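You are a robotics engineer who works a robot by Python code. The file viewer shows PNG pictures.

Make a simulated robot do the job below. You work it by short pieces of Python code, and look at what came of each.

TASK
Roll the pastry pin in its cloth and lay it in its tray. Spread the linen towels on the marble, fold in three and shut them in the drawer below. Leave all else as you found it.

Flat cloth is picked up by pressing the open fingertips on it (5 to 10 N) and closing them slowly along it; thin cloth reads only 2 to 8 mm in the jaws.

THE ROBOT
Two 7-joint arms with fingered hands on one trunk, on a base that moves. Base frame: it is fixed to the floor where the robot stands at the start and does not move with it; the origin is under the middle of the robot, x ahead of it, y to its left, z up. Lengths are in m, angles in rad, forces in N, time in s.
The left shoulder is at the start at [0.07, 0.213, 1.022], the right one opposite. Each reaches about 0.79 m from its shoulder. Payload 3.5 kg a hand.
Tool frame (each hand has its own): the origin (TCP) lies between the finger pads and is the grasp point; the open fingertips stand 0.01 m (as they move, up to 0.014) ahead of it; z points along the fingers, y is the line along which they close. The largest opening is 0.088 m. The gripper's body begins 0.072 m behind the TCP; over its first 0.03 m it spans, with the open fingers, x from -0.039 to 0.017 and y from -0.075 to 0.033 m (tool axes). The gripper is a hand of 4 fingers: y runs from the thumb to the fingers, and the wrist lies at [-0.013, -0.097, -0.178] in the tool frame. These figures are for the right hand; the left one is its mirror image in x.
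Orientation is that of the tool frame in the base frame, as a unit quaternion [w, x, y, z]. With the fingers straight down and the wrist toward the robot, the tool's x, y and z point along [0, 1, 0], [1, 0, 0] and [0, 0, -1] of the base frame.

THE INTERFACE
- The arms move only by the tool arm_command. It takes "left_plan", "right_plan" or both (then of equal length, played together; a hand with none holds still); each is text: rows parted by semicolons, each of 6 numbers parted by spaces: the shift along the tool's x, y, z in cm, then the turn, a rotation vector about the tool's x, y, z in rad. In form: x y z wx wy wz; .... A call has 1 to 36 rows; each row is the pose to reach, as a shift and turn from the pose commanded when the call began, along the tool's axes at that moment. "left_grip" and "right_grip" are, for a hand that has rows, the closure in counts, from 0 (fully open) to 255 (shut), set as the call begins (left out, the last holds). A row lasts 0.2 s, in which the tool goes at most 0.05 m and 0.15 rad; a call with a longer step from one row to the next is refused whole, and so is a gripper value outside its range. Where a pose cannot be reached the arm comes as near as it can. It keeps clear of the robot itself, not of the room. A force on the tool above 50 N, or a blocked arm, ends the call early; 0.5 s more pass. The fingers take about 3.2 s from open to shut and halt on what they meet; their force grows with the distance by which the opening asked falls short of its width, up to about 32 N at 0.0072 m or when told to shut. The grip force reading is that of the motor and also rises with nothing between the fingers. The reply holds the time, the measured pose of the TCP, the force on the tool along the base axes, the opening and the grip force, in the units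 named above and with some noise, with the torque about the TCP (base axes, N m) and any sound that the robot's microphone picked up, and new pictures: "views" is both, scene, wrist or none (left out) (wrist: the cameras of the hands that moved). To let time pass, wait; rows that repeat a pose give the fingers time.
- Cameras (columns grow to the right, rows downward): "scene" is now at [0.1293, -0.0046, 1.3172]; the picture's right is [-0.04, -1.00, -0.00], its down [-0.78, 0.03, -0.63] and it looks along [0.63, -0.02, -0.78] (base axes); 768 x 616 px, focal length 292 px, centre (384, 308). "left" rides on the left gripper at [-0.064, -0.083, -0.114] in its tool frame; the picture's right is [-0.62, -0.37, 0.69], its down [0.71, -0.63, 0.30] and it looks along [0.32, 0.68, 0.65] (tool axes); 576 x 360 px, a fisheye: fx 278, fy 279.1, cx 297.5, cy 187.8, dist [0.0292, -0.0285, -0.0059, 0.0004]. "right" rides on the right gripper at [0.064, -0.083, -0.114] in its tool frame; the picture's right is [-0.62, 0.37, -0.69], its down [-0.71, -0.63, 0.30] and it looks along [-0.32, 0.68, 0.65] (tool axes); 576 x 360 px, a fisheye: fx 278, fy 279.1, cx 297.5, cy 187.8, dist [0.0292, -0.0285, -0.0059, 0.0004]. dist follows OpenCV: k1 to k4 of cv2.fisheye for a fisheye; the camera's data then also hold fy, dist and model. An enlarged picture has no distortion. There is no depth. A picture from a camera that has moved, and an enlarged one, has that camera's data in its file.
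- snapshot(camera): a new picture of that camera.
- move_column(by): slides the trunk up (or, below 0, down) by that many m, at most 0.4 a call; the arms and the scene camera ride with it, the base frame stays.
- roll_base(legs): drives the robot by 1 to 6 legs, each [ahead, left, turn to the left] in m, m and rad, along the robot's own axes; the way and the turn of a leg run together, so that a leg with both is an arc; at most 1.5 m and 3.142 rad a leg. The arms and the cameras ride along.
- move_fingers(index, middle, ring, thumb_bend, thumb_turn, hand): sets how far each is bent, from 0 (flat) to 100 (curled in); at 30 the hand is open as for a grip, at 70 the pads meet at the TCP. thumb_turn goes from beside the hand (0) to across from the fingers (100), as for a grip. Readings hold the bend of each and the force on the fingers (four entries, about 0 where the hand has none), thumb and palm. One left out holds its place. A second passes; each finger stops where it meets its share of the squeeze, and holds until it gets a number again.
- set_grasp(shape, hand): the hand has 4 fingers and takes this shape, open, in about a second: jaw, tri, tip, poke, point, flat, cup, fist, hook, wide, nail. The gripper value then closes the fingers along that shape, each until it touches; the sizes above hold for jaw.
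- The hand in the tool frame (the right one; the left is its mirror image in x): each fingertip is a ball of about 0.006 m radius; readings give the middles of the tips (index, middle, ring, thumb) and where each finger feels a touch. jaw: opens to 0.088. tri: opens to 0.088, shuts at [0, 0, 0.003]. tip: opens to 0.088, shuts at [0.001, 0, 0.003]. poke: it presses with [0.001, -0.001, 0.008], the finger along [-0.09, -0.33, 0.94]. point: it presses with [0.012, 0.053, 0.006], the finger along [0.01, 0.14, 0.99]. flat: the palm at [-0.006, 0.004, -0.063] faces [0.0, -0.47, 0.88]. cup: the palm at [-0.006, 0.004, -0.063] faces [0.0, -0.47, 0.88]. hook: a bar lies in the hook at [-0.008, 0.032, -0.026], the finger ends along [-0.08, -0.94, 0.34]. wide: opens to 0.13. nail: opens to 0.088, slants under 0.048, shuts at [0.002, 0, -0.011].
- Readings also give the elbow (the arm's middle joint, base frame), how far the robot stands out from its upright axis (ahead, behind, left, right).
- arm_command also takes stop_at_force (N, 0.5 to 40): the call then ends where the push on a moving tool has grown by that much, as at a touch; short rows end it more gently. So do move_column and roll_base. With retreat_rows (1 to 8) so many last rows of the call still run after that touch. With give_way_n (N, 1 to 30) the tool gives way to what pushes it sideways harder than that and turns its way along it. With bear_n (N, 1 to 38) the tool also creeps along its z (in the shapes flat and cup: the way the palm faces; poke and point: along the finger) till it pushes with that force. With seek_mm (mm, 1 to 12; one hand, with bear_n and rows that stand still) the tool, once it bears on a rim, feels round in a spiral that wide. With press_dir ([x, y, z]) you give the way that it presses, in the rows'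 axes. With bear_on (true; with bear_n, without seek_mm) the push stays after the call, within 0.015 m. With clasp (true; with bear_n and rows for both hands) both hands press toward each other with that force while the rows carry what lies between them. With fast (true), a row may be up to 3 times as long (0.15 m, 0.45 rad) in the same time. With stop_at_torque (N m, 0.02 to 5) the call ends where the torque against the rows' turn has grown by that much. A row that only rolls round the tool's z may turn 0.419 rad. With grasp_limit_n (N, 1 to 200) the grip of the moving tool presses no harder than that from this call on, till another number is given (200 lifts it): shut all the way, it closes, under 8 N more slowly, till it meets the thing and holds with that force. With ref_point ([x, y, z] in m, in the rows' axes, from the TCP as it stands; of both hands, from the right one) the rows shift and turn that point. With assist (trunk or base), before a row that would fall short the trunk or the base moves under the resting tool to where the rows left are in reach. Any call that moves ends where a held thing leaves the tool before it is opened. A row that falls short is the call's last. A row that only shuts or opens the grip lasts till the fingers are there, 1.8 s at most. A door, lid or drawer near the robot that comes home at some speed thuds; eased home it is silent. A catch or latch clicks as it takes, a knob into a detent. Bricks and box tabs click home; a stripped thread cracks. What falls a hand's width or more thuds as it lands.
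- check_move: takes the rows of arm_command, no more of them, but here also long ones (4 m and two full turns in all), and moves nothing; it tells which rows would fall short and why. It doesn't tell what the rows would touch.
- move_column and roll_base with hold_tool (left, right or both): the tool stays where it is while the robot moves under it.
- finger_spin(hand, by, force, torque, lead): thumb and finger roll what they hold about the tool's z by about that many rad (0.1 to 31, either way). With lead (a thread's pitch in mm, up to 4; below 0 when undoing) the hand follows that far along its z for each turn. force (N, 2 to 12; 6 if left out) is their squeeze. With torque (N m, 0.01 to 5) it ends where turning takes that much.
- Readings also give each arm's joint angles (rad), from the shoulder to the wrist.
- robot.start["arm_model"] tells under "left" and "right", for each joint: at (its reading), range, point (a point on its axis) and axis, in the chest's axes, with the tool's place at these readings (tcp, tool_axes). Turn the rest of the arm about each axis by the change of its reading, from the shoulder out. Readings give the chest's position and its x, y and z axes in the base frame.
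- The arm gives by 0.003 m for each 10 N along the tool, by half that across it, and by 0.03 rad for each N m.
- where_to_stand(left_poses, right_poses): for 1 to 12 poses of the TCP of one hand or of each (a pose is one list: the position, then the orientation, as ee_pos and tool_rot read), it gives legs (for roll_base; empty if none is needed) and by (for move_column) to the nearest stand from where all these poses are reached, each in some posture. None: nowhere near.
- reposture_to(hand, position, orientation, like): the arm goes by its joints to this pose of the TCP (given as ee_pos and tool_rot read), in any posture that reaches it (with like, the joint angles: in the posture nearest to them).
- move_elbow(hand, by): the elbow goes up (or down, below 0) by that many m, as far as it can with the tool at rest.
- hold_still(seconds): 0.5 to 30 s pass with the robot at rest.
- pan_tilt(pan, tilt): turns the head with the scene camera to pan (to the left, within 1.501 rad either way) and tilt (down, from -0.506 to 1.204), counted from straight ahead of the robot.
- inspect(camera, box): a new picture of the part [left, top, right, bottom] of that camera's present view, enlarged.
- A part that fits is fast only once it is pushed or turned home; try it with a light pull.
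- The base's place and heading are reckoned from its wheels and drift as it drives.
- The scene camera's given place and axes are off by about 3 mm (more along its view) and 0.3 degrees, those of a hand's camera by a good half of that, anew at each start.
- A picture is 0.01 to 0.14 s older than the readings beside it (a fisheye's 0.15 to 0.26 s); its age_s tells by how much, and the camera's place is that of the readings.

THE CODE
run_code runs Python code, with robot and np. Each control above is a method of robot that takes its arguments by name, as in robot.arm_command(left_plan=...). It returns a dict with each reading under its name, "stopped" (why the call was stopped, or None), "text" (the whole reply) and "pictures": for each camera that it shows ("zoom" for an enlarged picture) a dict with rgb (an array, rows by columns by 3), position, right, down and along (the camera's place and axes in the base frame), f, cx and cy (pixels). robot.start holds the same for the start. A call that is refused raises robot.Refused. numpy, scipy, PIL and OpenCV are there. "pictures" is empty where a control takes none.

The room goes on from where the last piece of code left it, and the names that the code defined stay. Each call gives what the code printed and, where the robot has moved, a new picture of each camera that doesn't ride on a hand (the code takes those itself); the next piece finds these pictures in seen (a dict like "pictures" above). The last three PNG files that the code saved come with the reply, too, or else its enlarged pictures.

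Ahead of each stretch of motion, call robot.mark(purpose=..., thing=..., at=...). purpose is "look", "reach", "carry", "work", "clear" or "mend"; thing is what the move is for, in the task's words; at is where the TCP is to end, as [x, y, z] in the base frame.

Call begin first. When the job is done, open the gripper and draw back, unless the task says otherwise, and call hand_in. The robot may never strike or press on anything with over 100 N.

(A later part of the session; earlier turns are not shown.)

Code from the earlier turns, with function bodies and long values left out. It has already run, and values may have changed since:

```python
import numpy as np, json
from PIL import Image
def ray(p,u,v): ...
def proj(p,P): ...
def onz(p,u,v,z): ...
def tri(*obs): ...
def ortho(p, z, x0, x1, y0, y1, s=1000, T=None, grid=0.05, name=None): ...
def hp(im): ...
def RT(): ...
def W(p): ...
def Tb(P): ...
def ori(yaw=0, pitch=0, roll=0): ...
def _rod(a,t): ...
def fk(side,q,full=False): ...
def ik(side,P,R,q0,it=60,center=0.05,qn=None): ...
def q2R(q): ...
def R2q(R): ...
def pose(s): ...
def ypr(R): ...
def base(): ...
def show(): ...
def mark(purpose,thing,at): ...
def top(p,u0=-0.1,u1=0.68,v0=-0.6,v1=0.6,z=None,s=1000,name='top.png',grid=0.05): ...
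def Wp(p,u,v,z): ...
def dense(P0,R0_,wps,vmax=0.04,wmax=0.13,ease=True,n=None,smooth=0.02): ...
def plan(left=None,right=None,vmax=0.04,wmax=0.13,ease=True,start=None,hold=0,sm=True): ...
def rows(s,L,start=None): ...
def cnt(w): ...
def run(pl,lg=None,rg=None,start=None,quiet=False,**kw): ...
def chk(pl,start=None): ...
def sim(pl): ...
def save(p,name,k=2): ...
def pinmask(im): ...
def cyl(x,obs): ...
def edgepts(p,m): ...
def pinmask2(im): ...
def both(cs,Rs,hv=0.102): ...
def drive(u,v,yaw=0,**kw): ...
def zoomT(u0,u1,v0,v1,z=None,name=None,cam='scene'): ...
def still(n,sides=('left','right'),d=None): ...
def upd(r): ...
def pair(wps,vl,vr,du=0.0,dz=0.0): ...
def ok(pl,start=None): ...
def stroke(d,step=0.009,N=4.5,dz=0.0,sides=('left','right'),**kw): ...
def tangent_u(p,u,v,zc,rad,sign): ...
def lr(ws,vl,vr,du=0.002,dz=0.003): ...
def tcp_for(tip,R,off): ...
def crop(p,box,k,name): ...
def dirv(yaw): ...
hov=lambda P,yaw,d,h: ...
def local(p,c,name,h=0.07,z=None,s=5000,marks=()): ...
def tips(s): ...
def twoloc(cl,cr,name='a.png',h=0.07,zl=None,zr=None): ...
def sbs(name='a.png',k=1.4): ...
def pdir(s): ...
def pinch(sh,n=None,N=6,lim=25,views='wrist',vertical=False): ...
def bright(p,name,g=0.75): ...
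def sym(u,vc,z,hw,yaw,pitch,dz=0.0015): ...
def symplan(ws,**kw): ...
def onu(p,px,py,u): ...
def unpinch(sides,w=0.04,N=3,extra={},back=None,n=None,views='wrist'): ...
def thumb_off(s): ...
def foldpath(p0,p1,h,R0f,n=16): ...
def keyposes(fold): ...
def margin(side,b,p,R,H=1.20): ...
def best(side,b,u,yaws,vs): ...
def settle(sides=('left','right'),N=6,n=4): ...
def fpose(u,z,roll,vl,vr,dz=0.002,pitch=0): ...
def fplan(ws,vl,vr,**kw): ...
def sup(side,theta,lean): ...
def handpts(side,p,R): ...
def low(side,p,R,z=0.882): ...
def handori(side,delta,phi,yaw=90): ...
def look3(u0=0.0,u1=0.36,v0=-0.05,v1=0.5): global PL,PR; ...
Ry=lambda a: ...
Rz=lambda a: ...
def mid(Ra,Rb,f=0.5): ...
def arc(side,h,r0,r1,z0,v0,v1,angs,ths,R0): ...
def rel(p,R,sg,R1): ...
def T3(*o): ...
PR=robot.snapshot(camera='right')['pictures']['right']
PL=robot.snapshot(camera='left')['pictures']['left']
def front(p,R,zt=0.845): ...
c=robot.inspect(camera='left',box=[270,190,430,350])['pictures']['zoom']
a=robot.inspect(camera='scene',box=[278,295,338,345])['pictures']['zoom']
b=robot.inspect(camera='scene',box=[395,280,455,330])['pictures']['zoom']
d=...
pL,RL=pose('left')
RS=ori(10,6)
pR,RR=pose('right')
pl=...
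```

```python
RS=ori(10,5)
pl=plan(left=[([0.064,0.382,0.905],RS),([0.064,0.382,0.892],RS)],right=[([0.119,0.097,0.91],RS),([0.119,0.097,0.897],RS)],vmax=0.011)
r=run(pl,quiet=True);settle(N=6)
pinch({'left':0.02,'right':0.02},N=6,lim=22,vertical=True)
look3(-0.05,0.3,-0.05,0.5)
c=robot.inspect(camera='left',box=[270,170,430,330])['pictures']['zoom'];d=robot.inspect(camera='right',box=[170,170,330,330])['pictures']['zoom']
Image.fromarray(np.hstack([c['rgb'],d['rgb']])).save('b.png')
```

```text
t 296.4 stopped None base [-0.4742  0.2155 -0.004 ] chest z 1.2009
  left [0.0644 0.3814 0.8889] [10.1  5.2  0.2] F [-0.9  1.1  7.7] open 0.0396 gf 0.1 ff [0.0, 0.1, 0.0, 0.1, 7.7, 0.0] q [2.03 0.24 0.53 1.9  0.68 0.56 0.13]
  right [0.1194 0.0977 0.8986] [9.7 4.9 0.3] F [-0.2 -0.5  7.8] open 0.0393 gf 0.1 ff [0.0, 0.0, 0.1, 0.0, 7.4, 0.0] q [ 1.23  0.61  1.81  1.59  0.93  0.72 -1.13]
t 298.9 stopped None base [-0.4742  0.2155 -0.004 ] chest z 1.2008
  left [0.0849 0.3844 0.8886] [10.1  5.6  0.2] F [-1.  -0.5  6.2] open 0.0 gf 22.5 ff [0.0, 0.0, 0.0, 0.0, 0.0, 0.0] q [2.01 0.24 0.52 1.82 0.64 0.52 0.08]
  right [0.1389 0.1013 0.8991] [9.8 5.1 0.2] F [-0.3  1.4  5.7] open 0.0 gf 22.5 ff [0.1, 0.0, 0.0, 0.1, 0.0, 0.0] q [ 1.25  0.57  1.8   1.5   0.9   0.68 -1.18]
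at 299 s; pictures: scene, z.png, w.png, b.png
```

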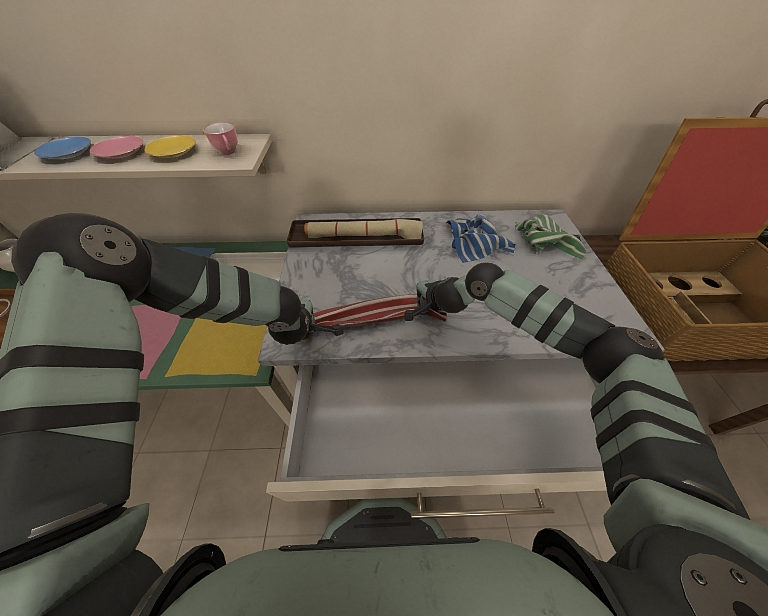

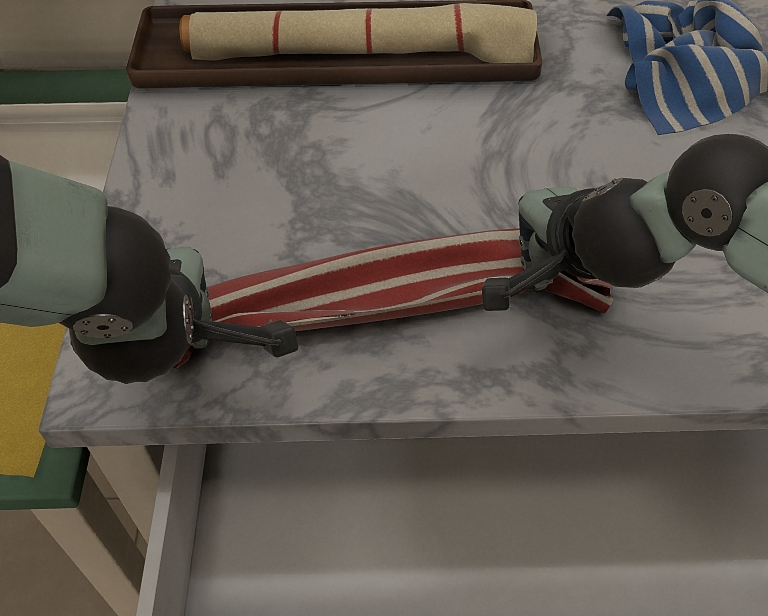

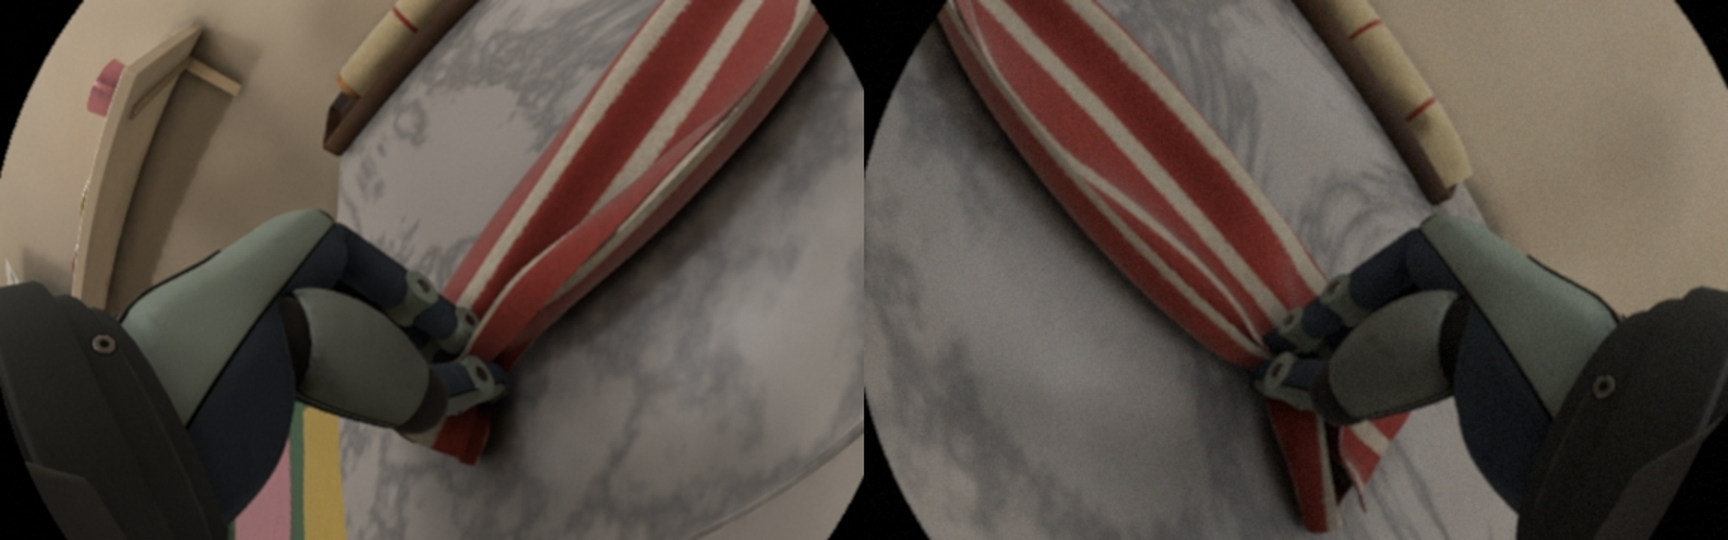

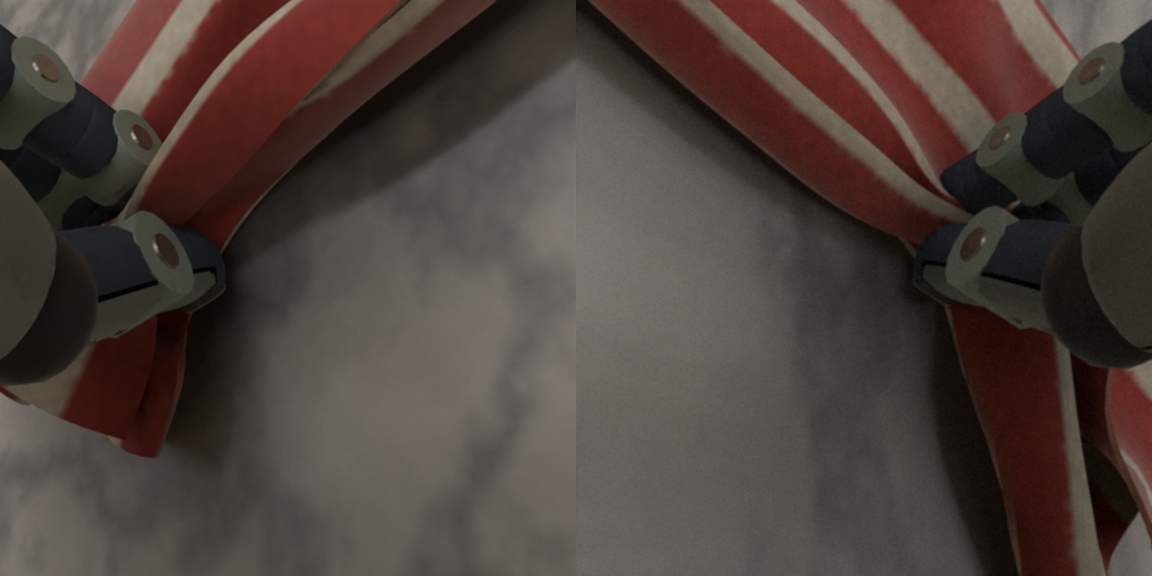

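```python
pL,RL=pose('left');pR,RR=pose('right')
mark('carry','red linen towel',[-0.06,0.30,0.74])
pl=plan(left=[(pL+[-0.002,0.002,0.044],RL)],right=[(pR+[-0.008,-0.003,0.04],RR)],vmax=0.012)
r=run(pl)
look3(-0.05,0.3,-0.05,0.5)
```

```text
t 301.0 stopped None base [-0.4742  0.2155 -0.004 ] chest z 1.2005
  left [0.0836 0.387  0.9294] [10.1  5.3  0.2] F [ 0.4 -1.8 -0.6] open 0.0 gf 21.9 ff [0.0, 0.0, 0.0, 0.0, 0.0, 0.1] q [2.14 0.26 0.53 1.9  0.68 0.46 0.09]
  right [0.1315 0.0977 0.936 ] [9.7 4.9 0.1] F [-0.6  2.1 -0.1] open 0.0 gf 22.1 ff [0.0, 0.0, 0.1, 0.0, 0.0, 0.0] q [ 1.32  0.59  1.83  1.57  1.05  0.67 -1.06]
  off left [ 0.0007  0.0006 -0.0032]
  off right [ 0.0006 -0.0007 -0.0031]
at 301 s; pictures: scene, z.png, w.png
```

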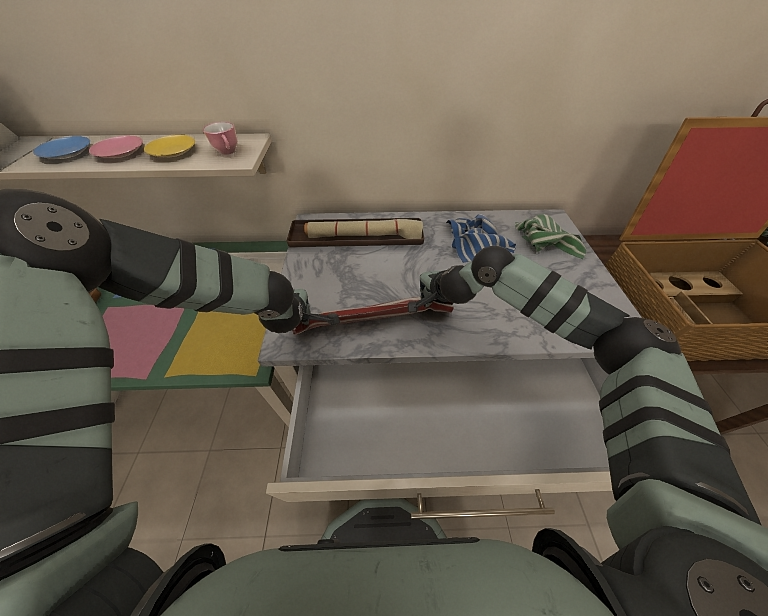

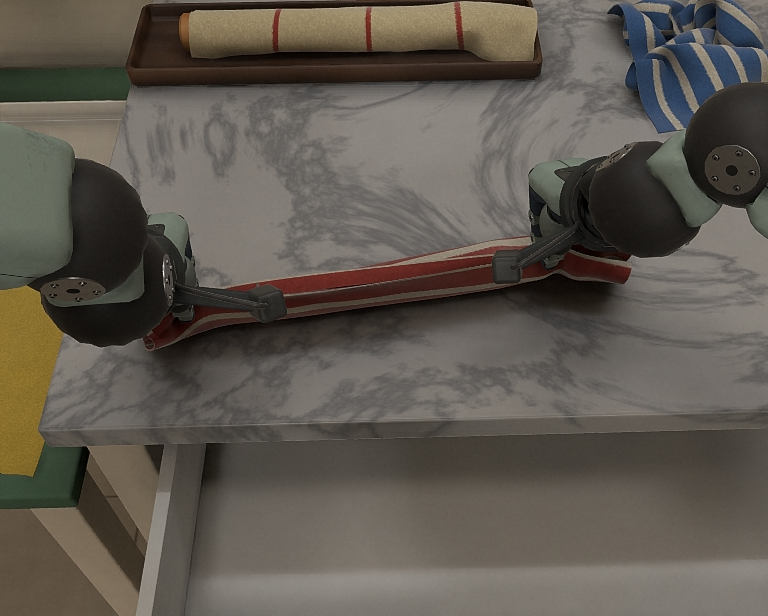

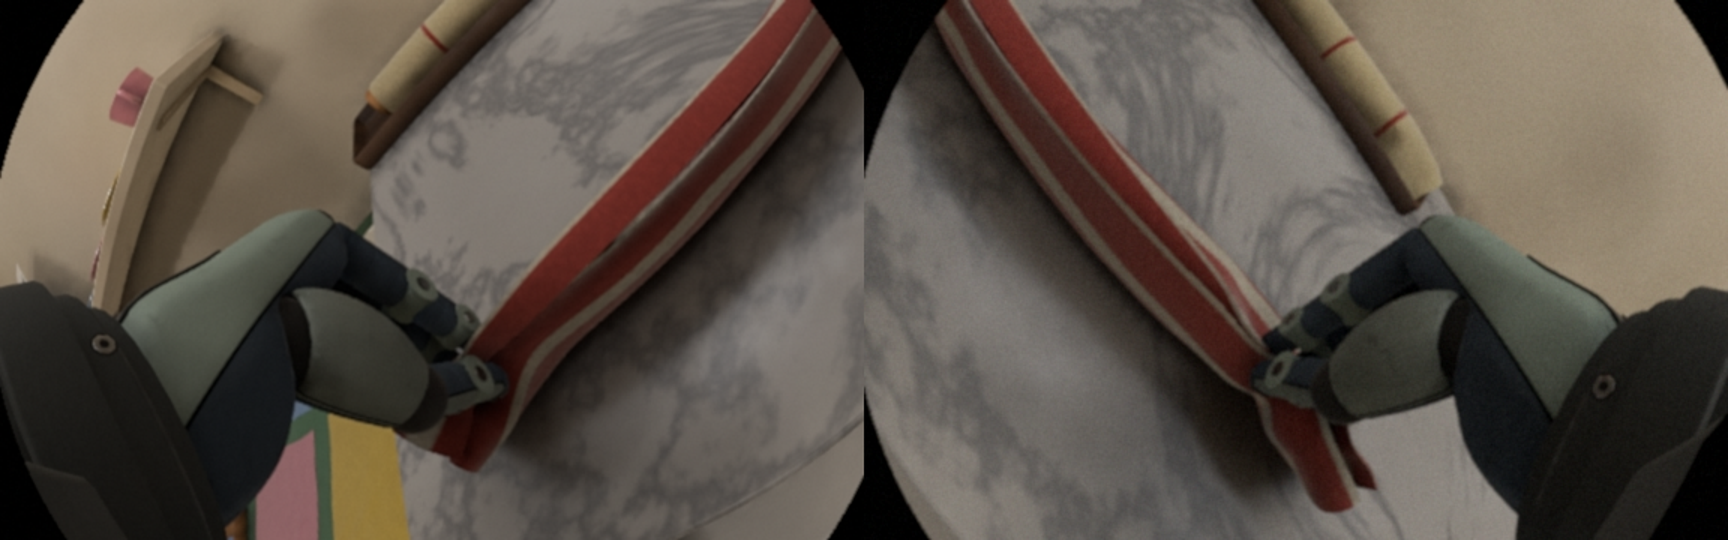

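```python
c=robot.inspect(camera='left',box=[270,150,450,330])['pictures']['zoom'];d=robot.inspect(camera='right',box=[170,170,350,350])['pictures']['zoom']
Image.fromarray(np.hstack([c['rgb'],d['rgb']])).save('b.png')
a=robot.inspect(camera='scene',box=[285,295,365,350])['pictures']['zoom'];b=robot.inspect(camera='scene',box=[385,275,465,330])['pictures']['zoom']
Image.fromarray(np.hstack([a['rgb'],b['rgb']])).save('a.png')
```

```text
at 301 s; pictures: b.png, a.png
```

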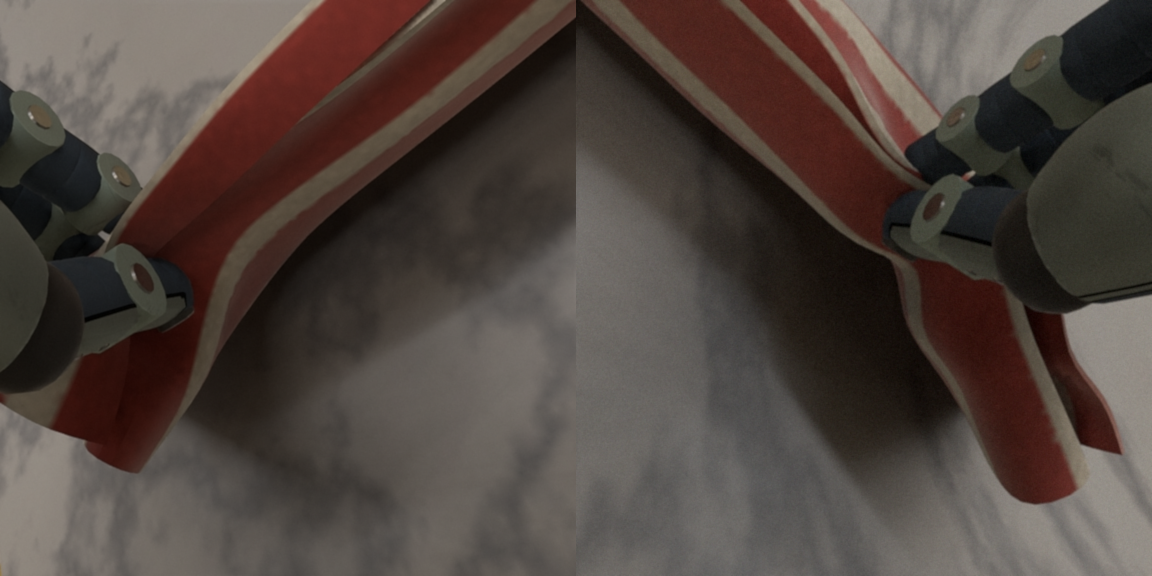

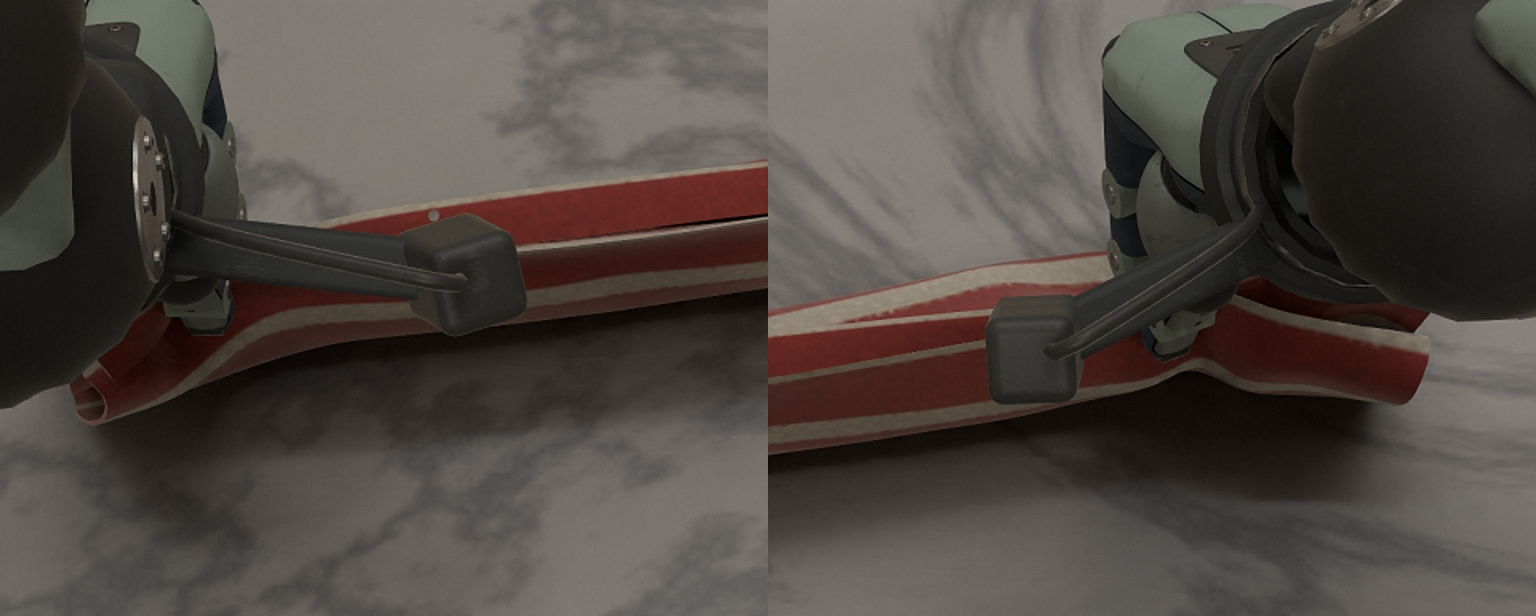

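```python
RD=ori(0,8)
wl=[([0.05,0.372,0.965],ori(7,6)),([-0.04,0.33,0.965],ori(2,8)),([-0.062,0.315,0.91],RD),([-0.056,0.31,0.84],RD),([-0.046,0.31,0.79],RD)]
wr=[([0.085,0.084,0.969],ori(7,6)),([-0.03,0.04,0.969],ori(2,8)),([-0.062,0.025,0.914],RD),([-0.056,0.02,0.844],RD),([-0.046,0.02,0.794],RD)]
pl=plan(left=wl,right=wr,vmax=0.022)
print([round(float(np.linalg.norm(a[0]-b[0])),3) for a,b in zip(pl['left'],pl['right'])])
def edgeclr(side,p,R):
    o=[]
    for k,(c,r) in handpts(side,p,R).items():
        d=np.hypot(max(0,0-c[0]),max(0,c[2]-0.879,0.848-c[2]))-r;o.append((round(float(d),3),k))
        d=np.hypot(max(0,c[0]+0.248,-0.268-c[0]),max(0,c[2]-0.843))-r;o.append((round(float(d),3),k+'-panel'))
    return min(o)
print(min(edgeclr('left',*x) for x in pl['left']),min(edgeclr('right',*x) for x in pl['right']))
sim(pl)
if ok(pl): r=run(pl)
look3(-0.15,0.2,-0.1,0.45)
```

```text
[0.293, 0.292, 0.29, 0.29, 0.29, 0.29, 0.29, 0.29, 0.29, 0.29, 0.29, 0.29, 0.29, 0.29, 0.29, 0.29, 0.29, 0.29, 0.29]
(0.016, 'knI') (0.016, 'knI')
left maxerr 0.0 minmargin 0.12 q end [1.62 0.08 0.66 2.   0.97 1.05 0.38] elbow [-0.1033  0.4353  1.1902]
right maxerr 0.0 minmargin 0.06 q end [ 1.63  0.7   0.5   2.12 -0.04  1.08 -0.87] elbow [-0.165  -0.1747  1.1892]
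19 rows: every row is in reach
t 305.2 stopped None base [-0.4742  0.2155 -0.004 ] chest z 1.2002
  left [-0.046   0.3093  0.7898] [-0.   7.9 -0. ] F [-0.1  0.1 -0.5] open 0.0 gf 21.9 ff [0.0, 0.0, 0.0, 0.0, 0.0, 0.1] q [ 1.74 -0.2   0.42  2.02  0.86  0.95  0.65]
  right [-0.0463  0.0194  0.7939] [0.1 7.8 0.1] F [-0.2 -0.1  0.1] open 0.0 gf 22.2 ff [0.0, 0.0, 0.0, 0.1, 0.0, 0.1] q [ 1.46  0.87  0.74  2.13 -0.05  1.09 -1.12]
at 305 s; pictures: scene, z.png, w.png
```

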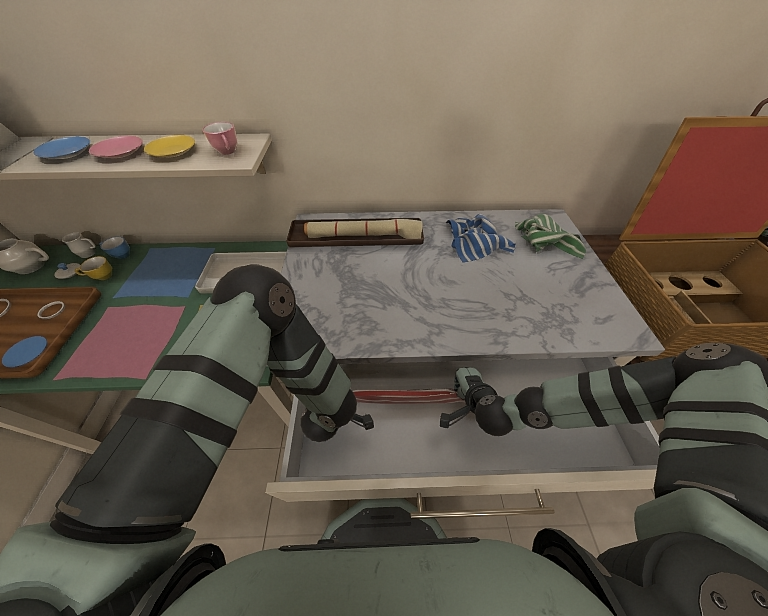

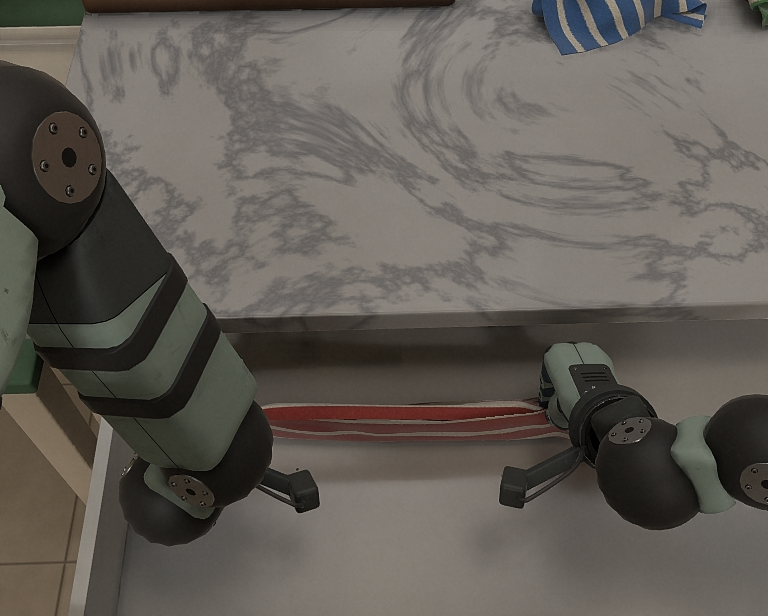

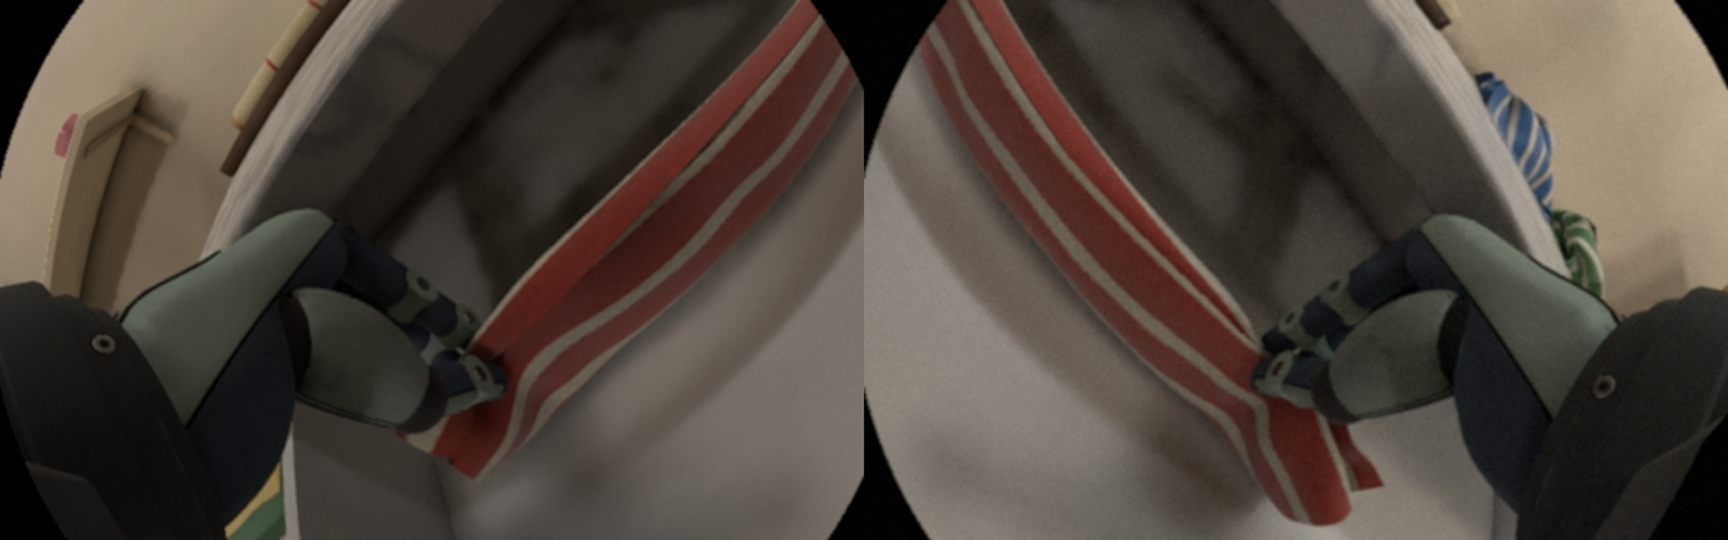

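```python
RD=ori(0,6)
wl=[([-0.05,0.31,0.776],ori(0,8)),([-0.072,0.31,0.756],RD),([-0.092,0.31,0.742],RD)]
wr=[([-0.05,0.02,0.780],ori(0,8)),([-0.072,0.02,0.760],RD),([-0.092,0.02,0.746],RD)]
pl=plan(left=wl,right=wr,vmax=0.008)
print(min(edgeclr('left',*x) for x in pl['left']),min(edgeclr('right',*x) for x in pl['right']))
if ok(pl): r=run(pl,stop_at_force=4)
look3(-0.15,0.2,-0.1,0.45)
```

```text
(0.017, 'knI') (0.017, 'knI')
11 rows: every row is in reach
t 308.7 stopped None base [-0.4742  0.2155 -0.004 ] chest z 1.2006
  left [-0.0924  0.3096  0.7419] [-0.1  6.1  0.2] F [ 0.   0.2 -0.5] open 0.0 gf 21.7 ff [0.1, 0.0, 0.0, 0.0, 0.0, 0.1] q [ 1.5  -0.16  0.48  1.95  1.05  1.07  0.72]
  right [-0.0911  0.0203  0.746 ] [-0.1  6.1 -0.3] F [0.  0.2 0.5] open 0.0 gf 22.2 ff [0.1, 0.0, 0.1, 0.0, 0.0, 0.1] q [ 1.36  0.72  0.49  2.08 -0.53  1.14 -1.32]
at 309 s; pictures: scene, z.png, w.png
```

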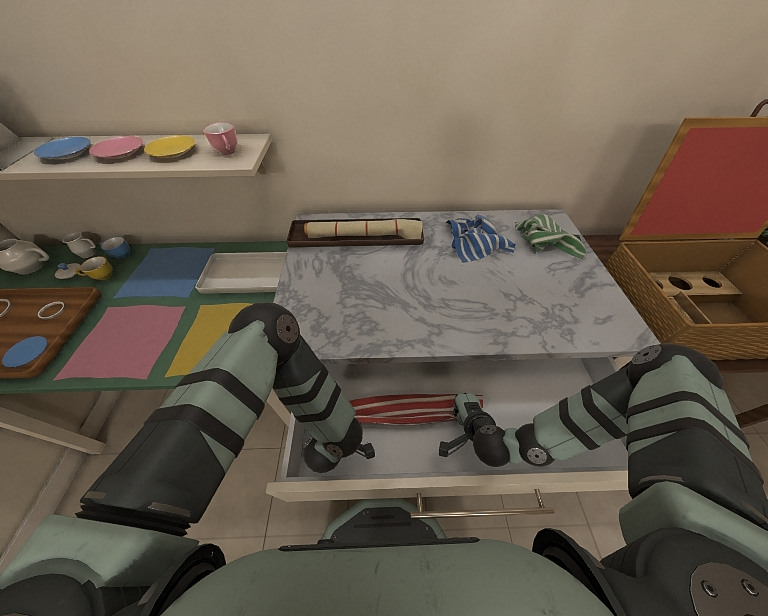

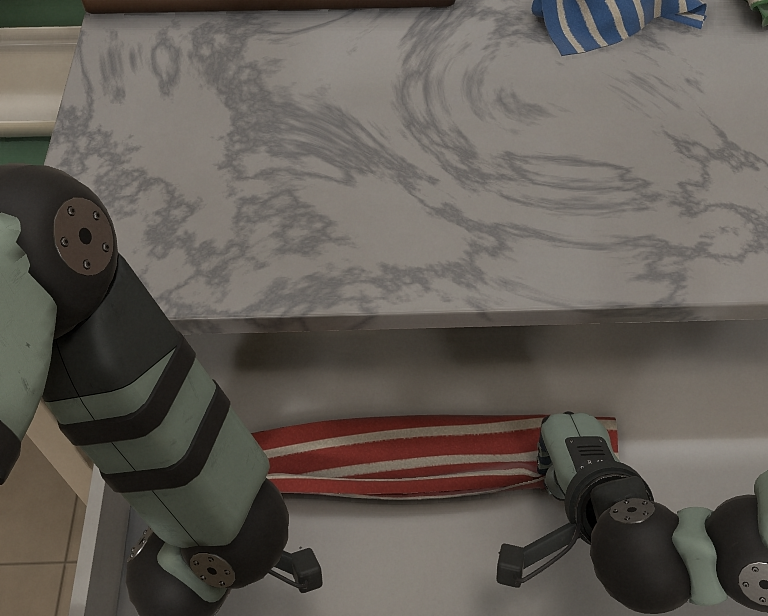

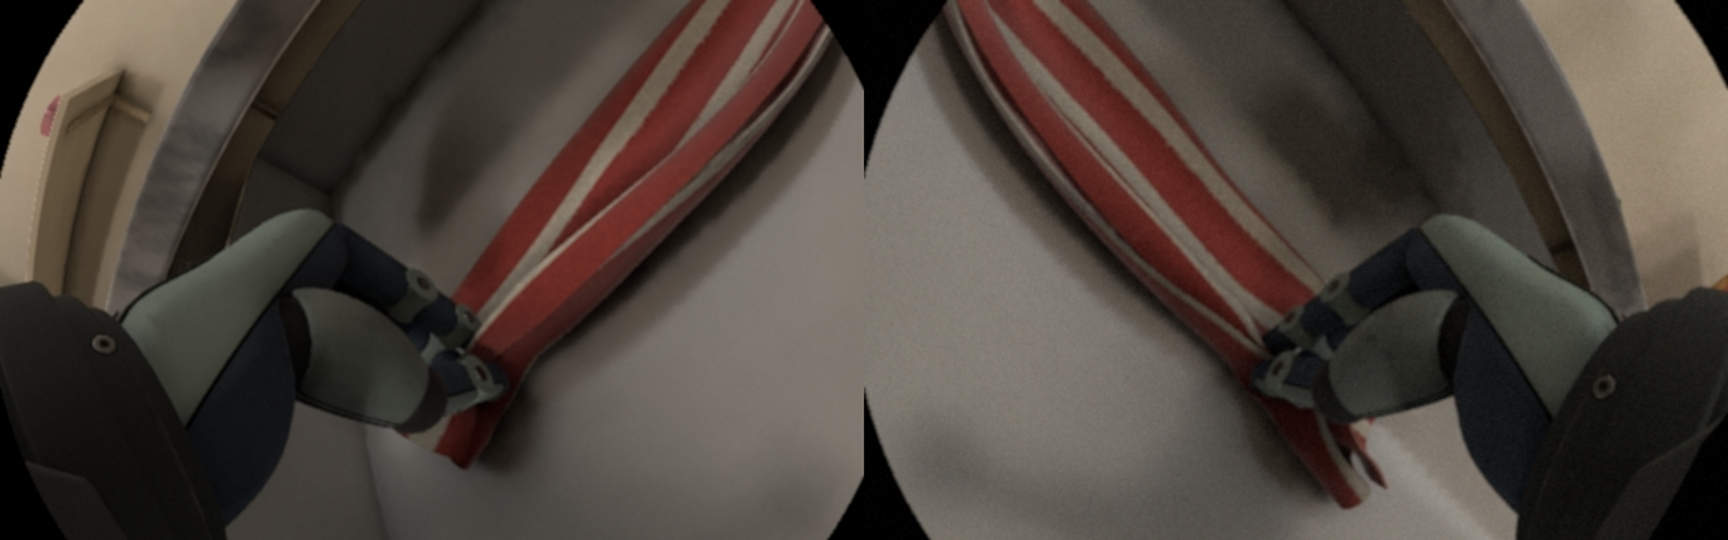

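```python
pl=plan(left=[([-0.044,0.311,0.738],RD)],right=[([-0.044,0.019,0.742],RD)],vmax=0.008)
mark('carry','red linen towel',[-0.044,0.311,0.738])
r=run(pl,stop_at_force=4)
look3(-0.15,0.2,-0.1,0.45)
```

```text
t 311.3 stopped None base [-0.4742  0.2155 -0.004 ] chest z 1.2007
  left [-0.0447  0.3113  0.7389] [ 0.3  6.  -0.1] F [-0.5 -2.   0.8] open 0.0 gf 21.9 ff [0.0, 0.0, 0.1, 0.1, 0.0, 0.0] q [ 1.6  -0.18  0.36  1.85  0.69  0.94  0.48]
  right [-0.0447  0.0192  0.7425] [-0.   6.1  0.1] F [-0.9  2.1  1.4] open 0.0 gf 21.7 ff [0.0, 0.0, 0.1, 0.0, 0.1, 0.0] q [ 1.35  0.77  0.7   1.96 -0.15  1.02 -1.12]
at 311 s; pictures: scene, z.png, w.png
```

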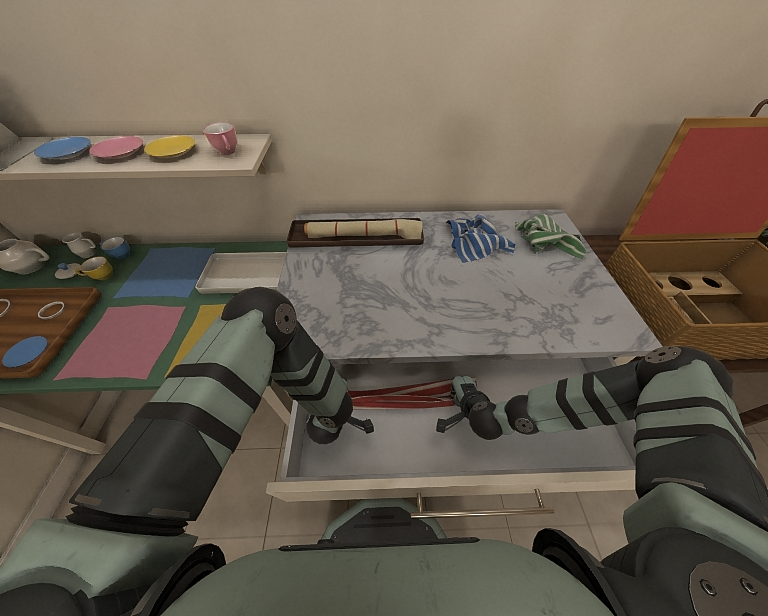

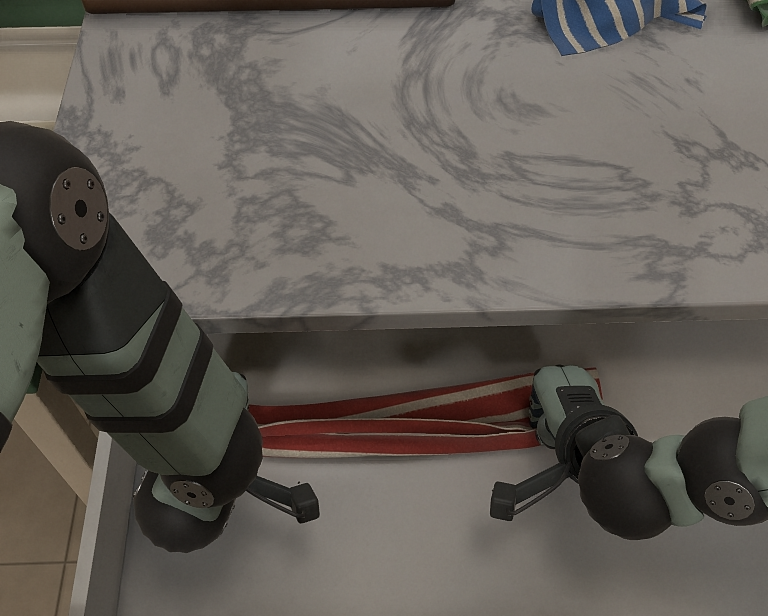

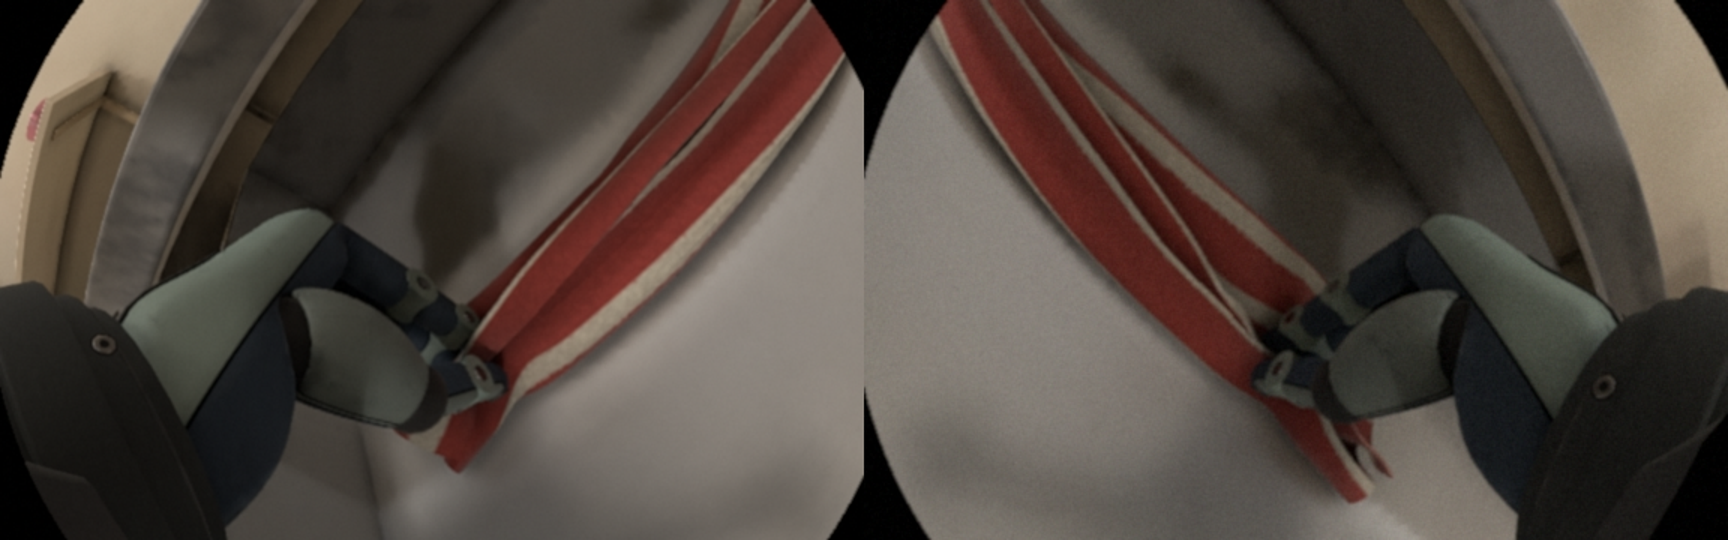

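```python
pl=plan(left=[([-0.066,0.3095,0.742],RD)],right=[([-0.062,0.0205,0.746],RD)],vmax=0.008)
r=run(pl,quiet=True)
mark('clear','red linen towel',[-0.10,0.31,0.77])
pL,RL=pose('left');pR,RR=pose('right')
def rel2(p,R): return [(p+[-0.0035*i,0,0.0004*i],R) for i in range(1,8)]+[(p+np.array(d),R) for d in([-0.030,0,0.007],[-0.036,0,0.016],[-0.038,0,0.028])]
pl={'left':rel2(pL,RL),'right':rel2(pR,RR)}
print(min(edgeclr('left',*x) for x in pl['left']))
r=run(pl,lg=0.04,rg=0.04)
look3(-0.15,0.2,-0.1,0.45)
```

```text
(0.028, 'wrist-panel')
t 315.6 stopped None base [-0.4742  0.2155 -0.004 ] chest z 1.2001
  left [-0.1035  0.3105  0.7692] [ 0.2  6.1 -0. ] F [-0.1  0.2 -0.4] open 0.0401 gf 0.0 ff [0.0, 0.0, 0.0, 0.0, 0.0, 0.0] q [ 1.52 -0.15  0.56  2.06  1.28  1.08  0.92]
  right [-0.0995  0.02    0.7734] [-0.   6.1 -0. ] F [ 0.3 -0.2 -0.2] open 0.0403 gf 0.1 ff [0.0, 0.1, 0.0, 0.0, 0.0, 0.0] q [ 1.44  0.75  0.44  2.19 -0.58  1.18 -1.37]
at 316 s; pictures: scene, z.png, w.png
```

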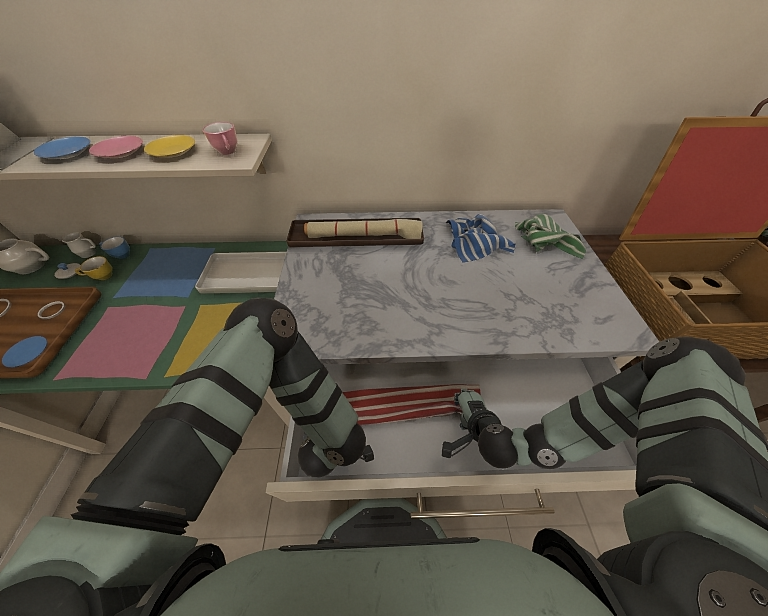

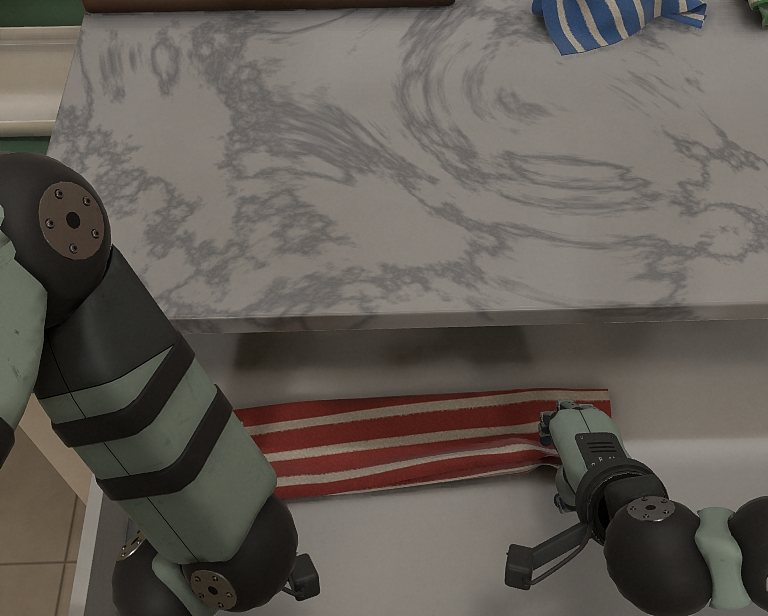

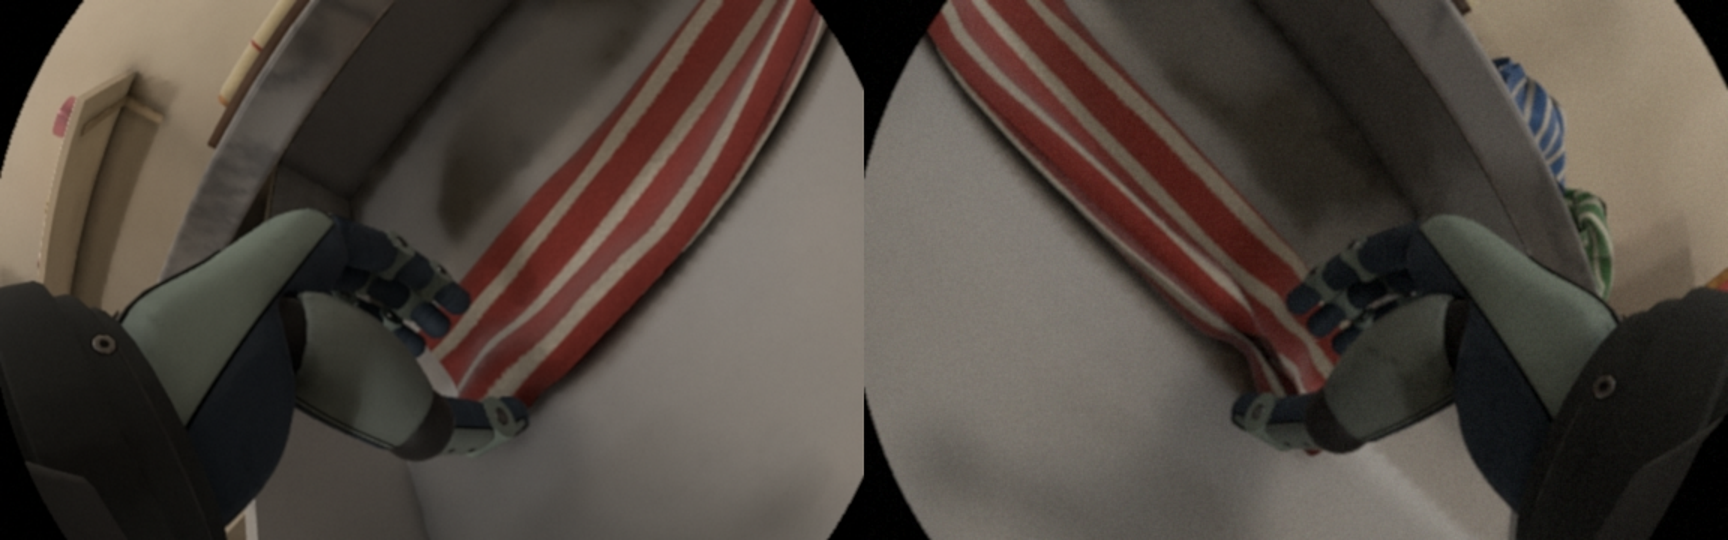

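```python
twoloc((-0.06,0.30),(-0.06,0.03),zl=0.731,zr=0.735,h=0.08)
d=robot.inspect(camera='right',box=[170,150,350,330])['pictures']['zoom'];Image.fromarray(d['rgb']).save('b.png')
q=zoomT(-0.15,0.05,-0.1,0.42,z=0.73)
im=top(q,-0.16,0.04,-0.1,0.42,z=0.733,s=2400,name='c.png',grid=0.02)
```

```text
at 316 s; pictures: a.png, b.png, c.png
```

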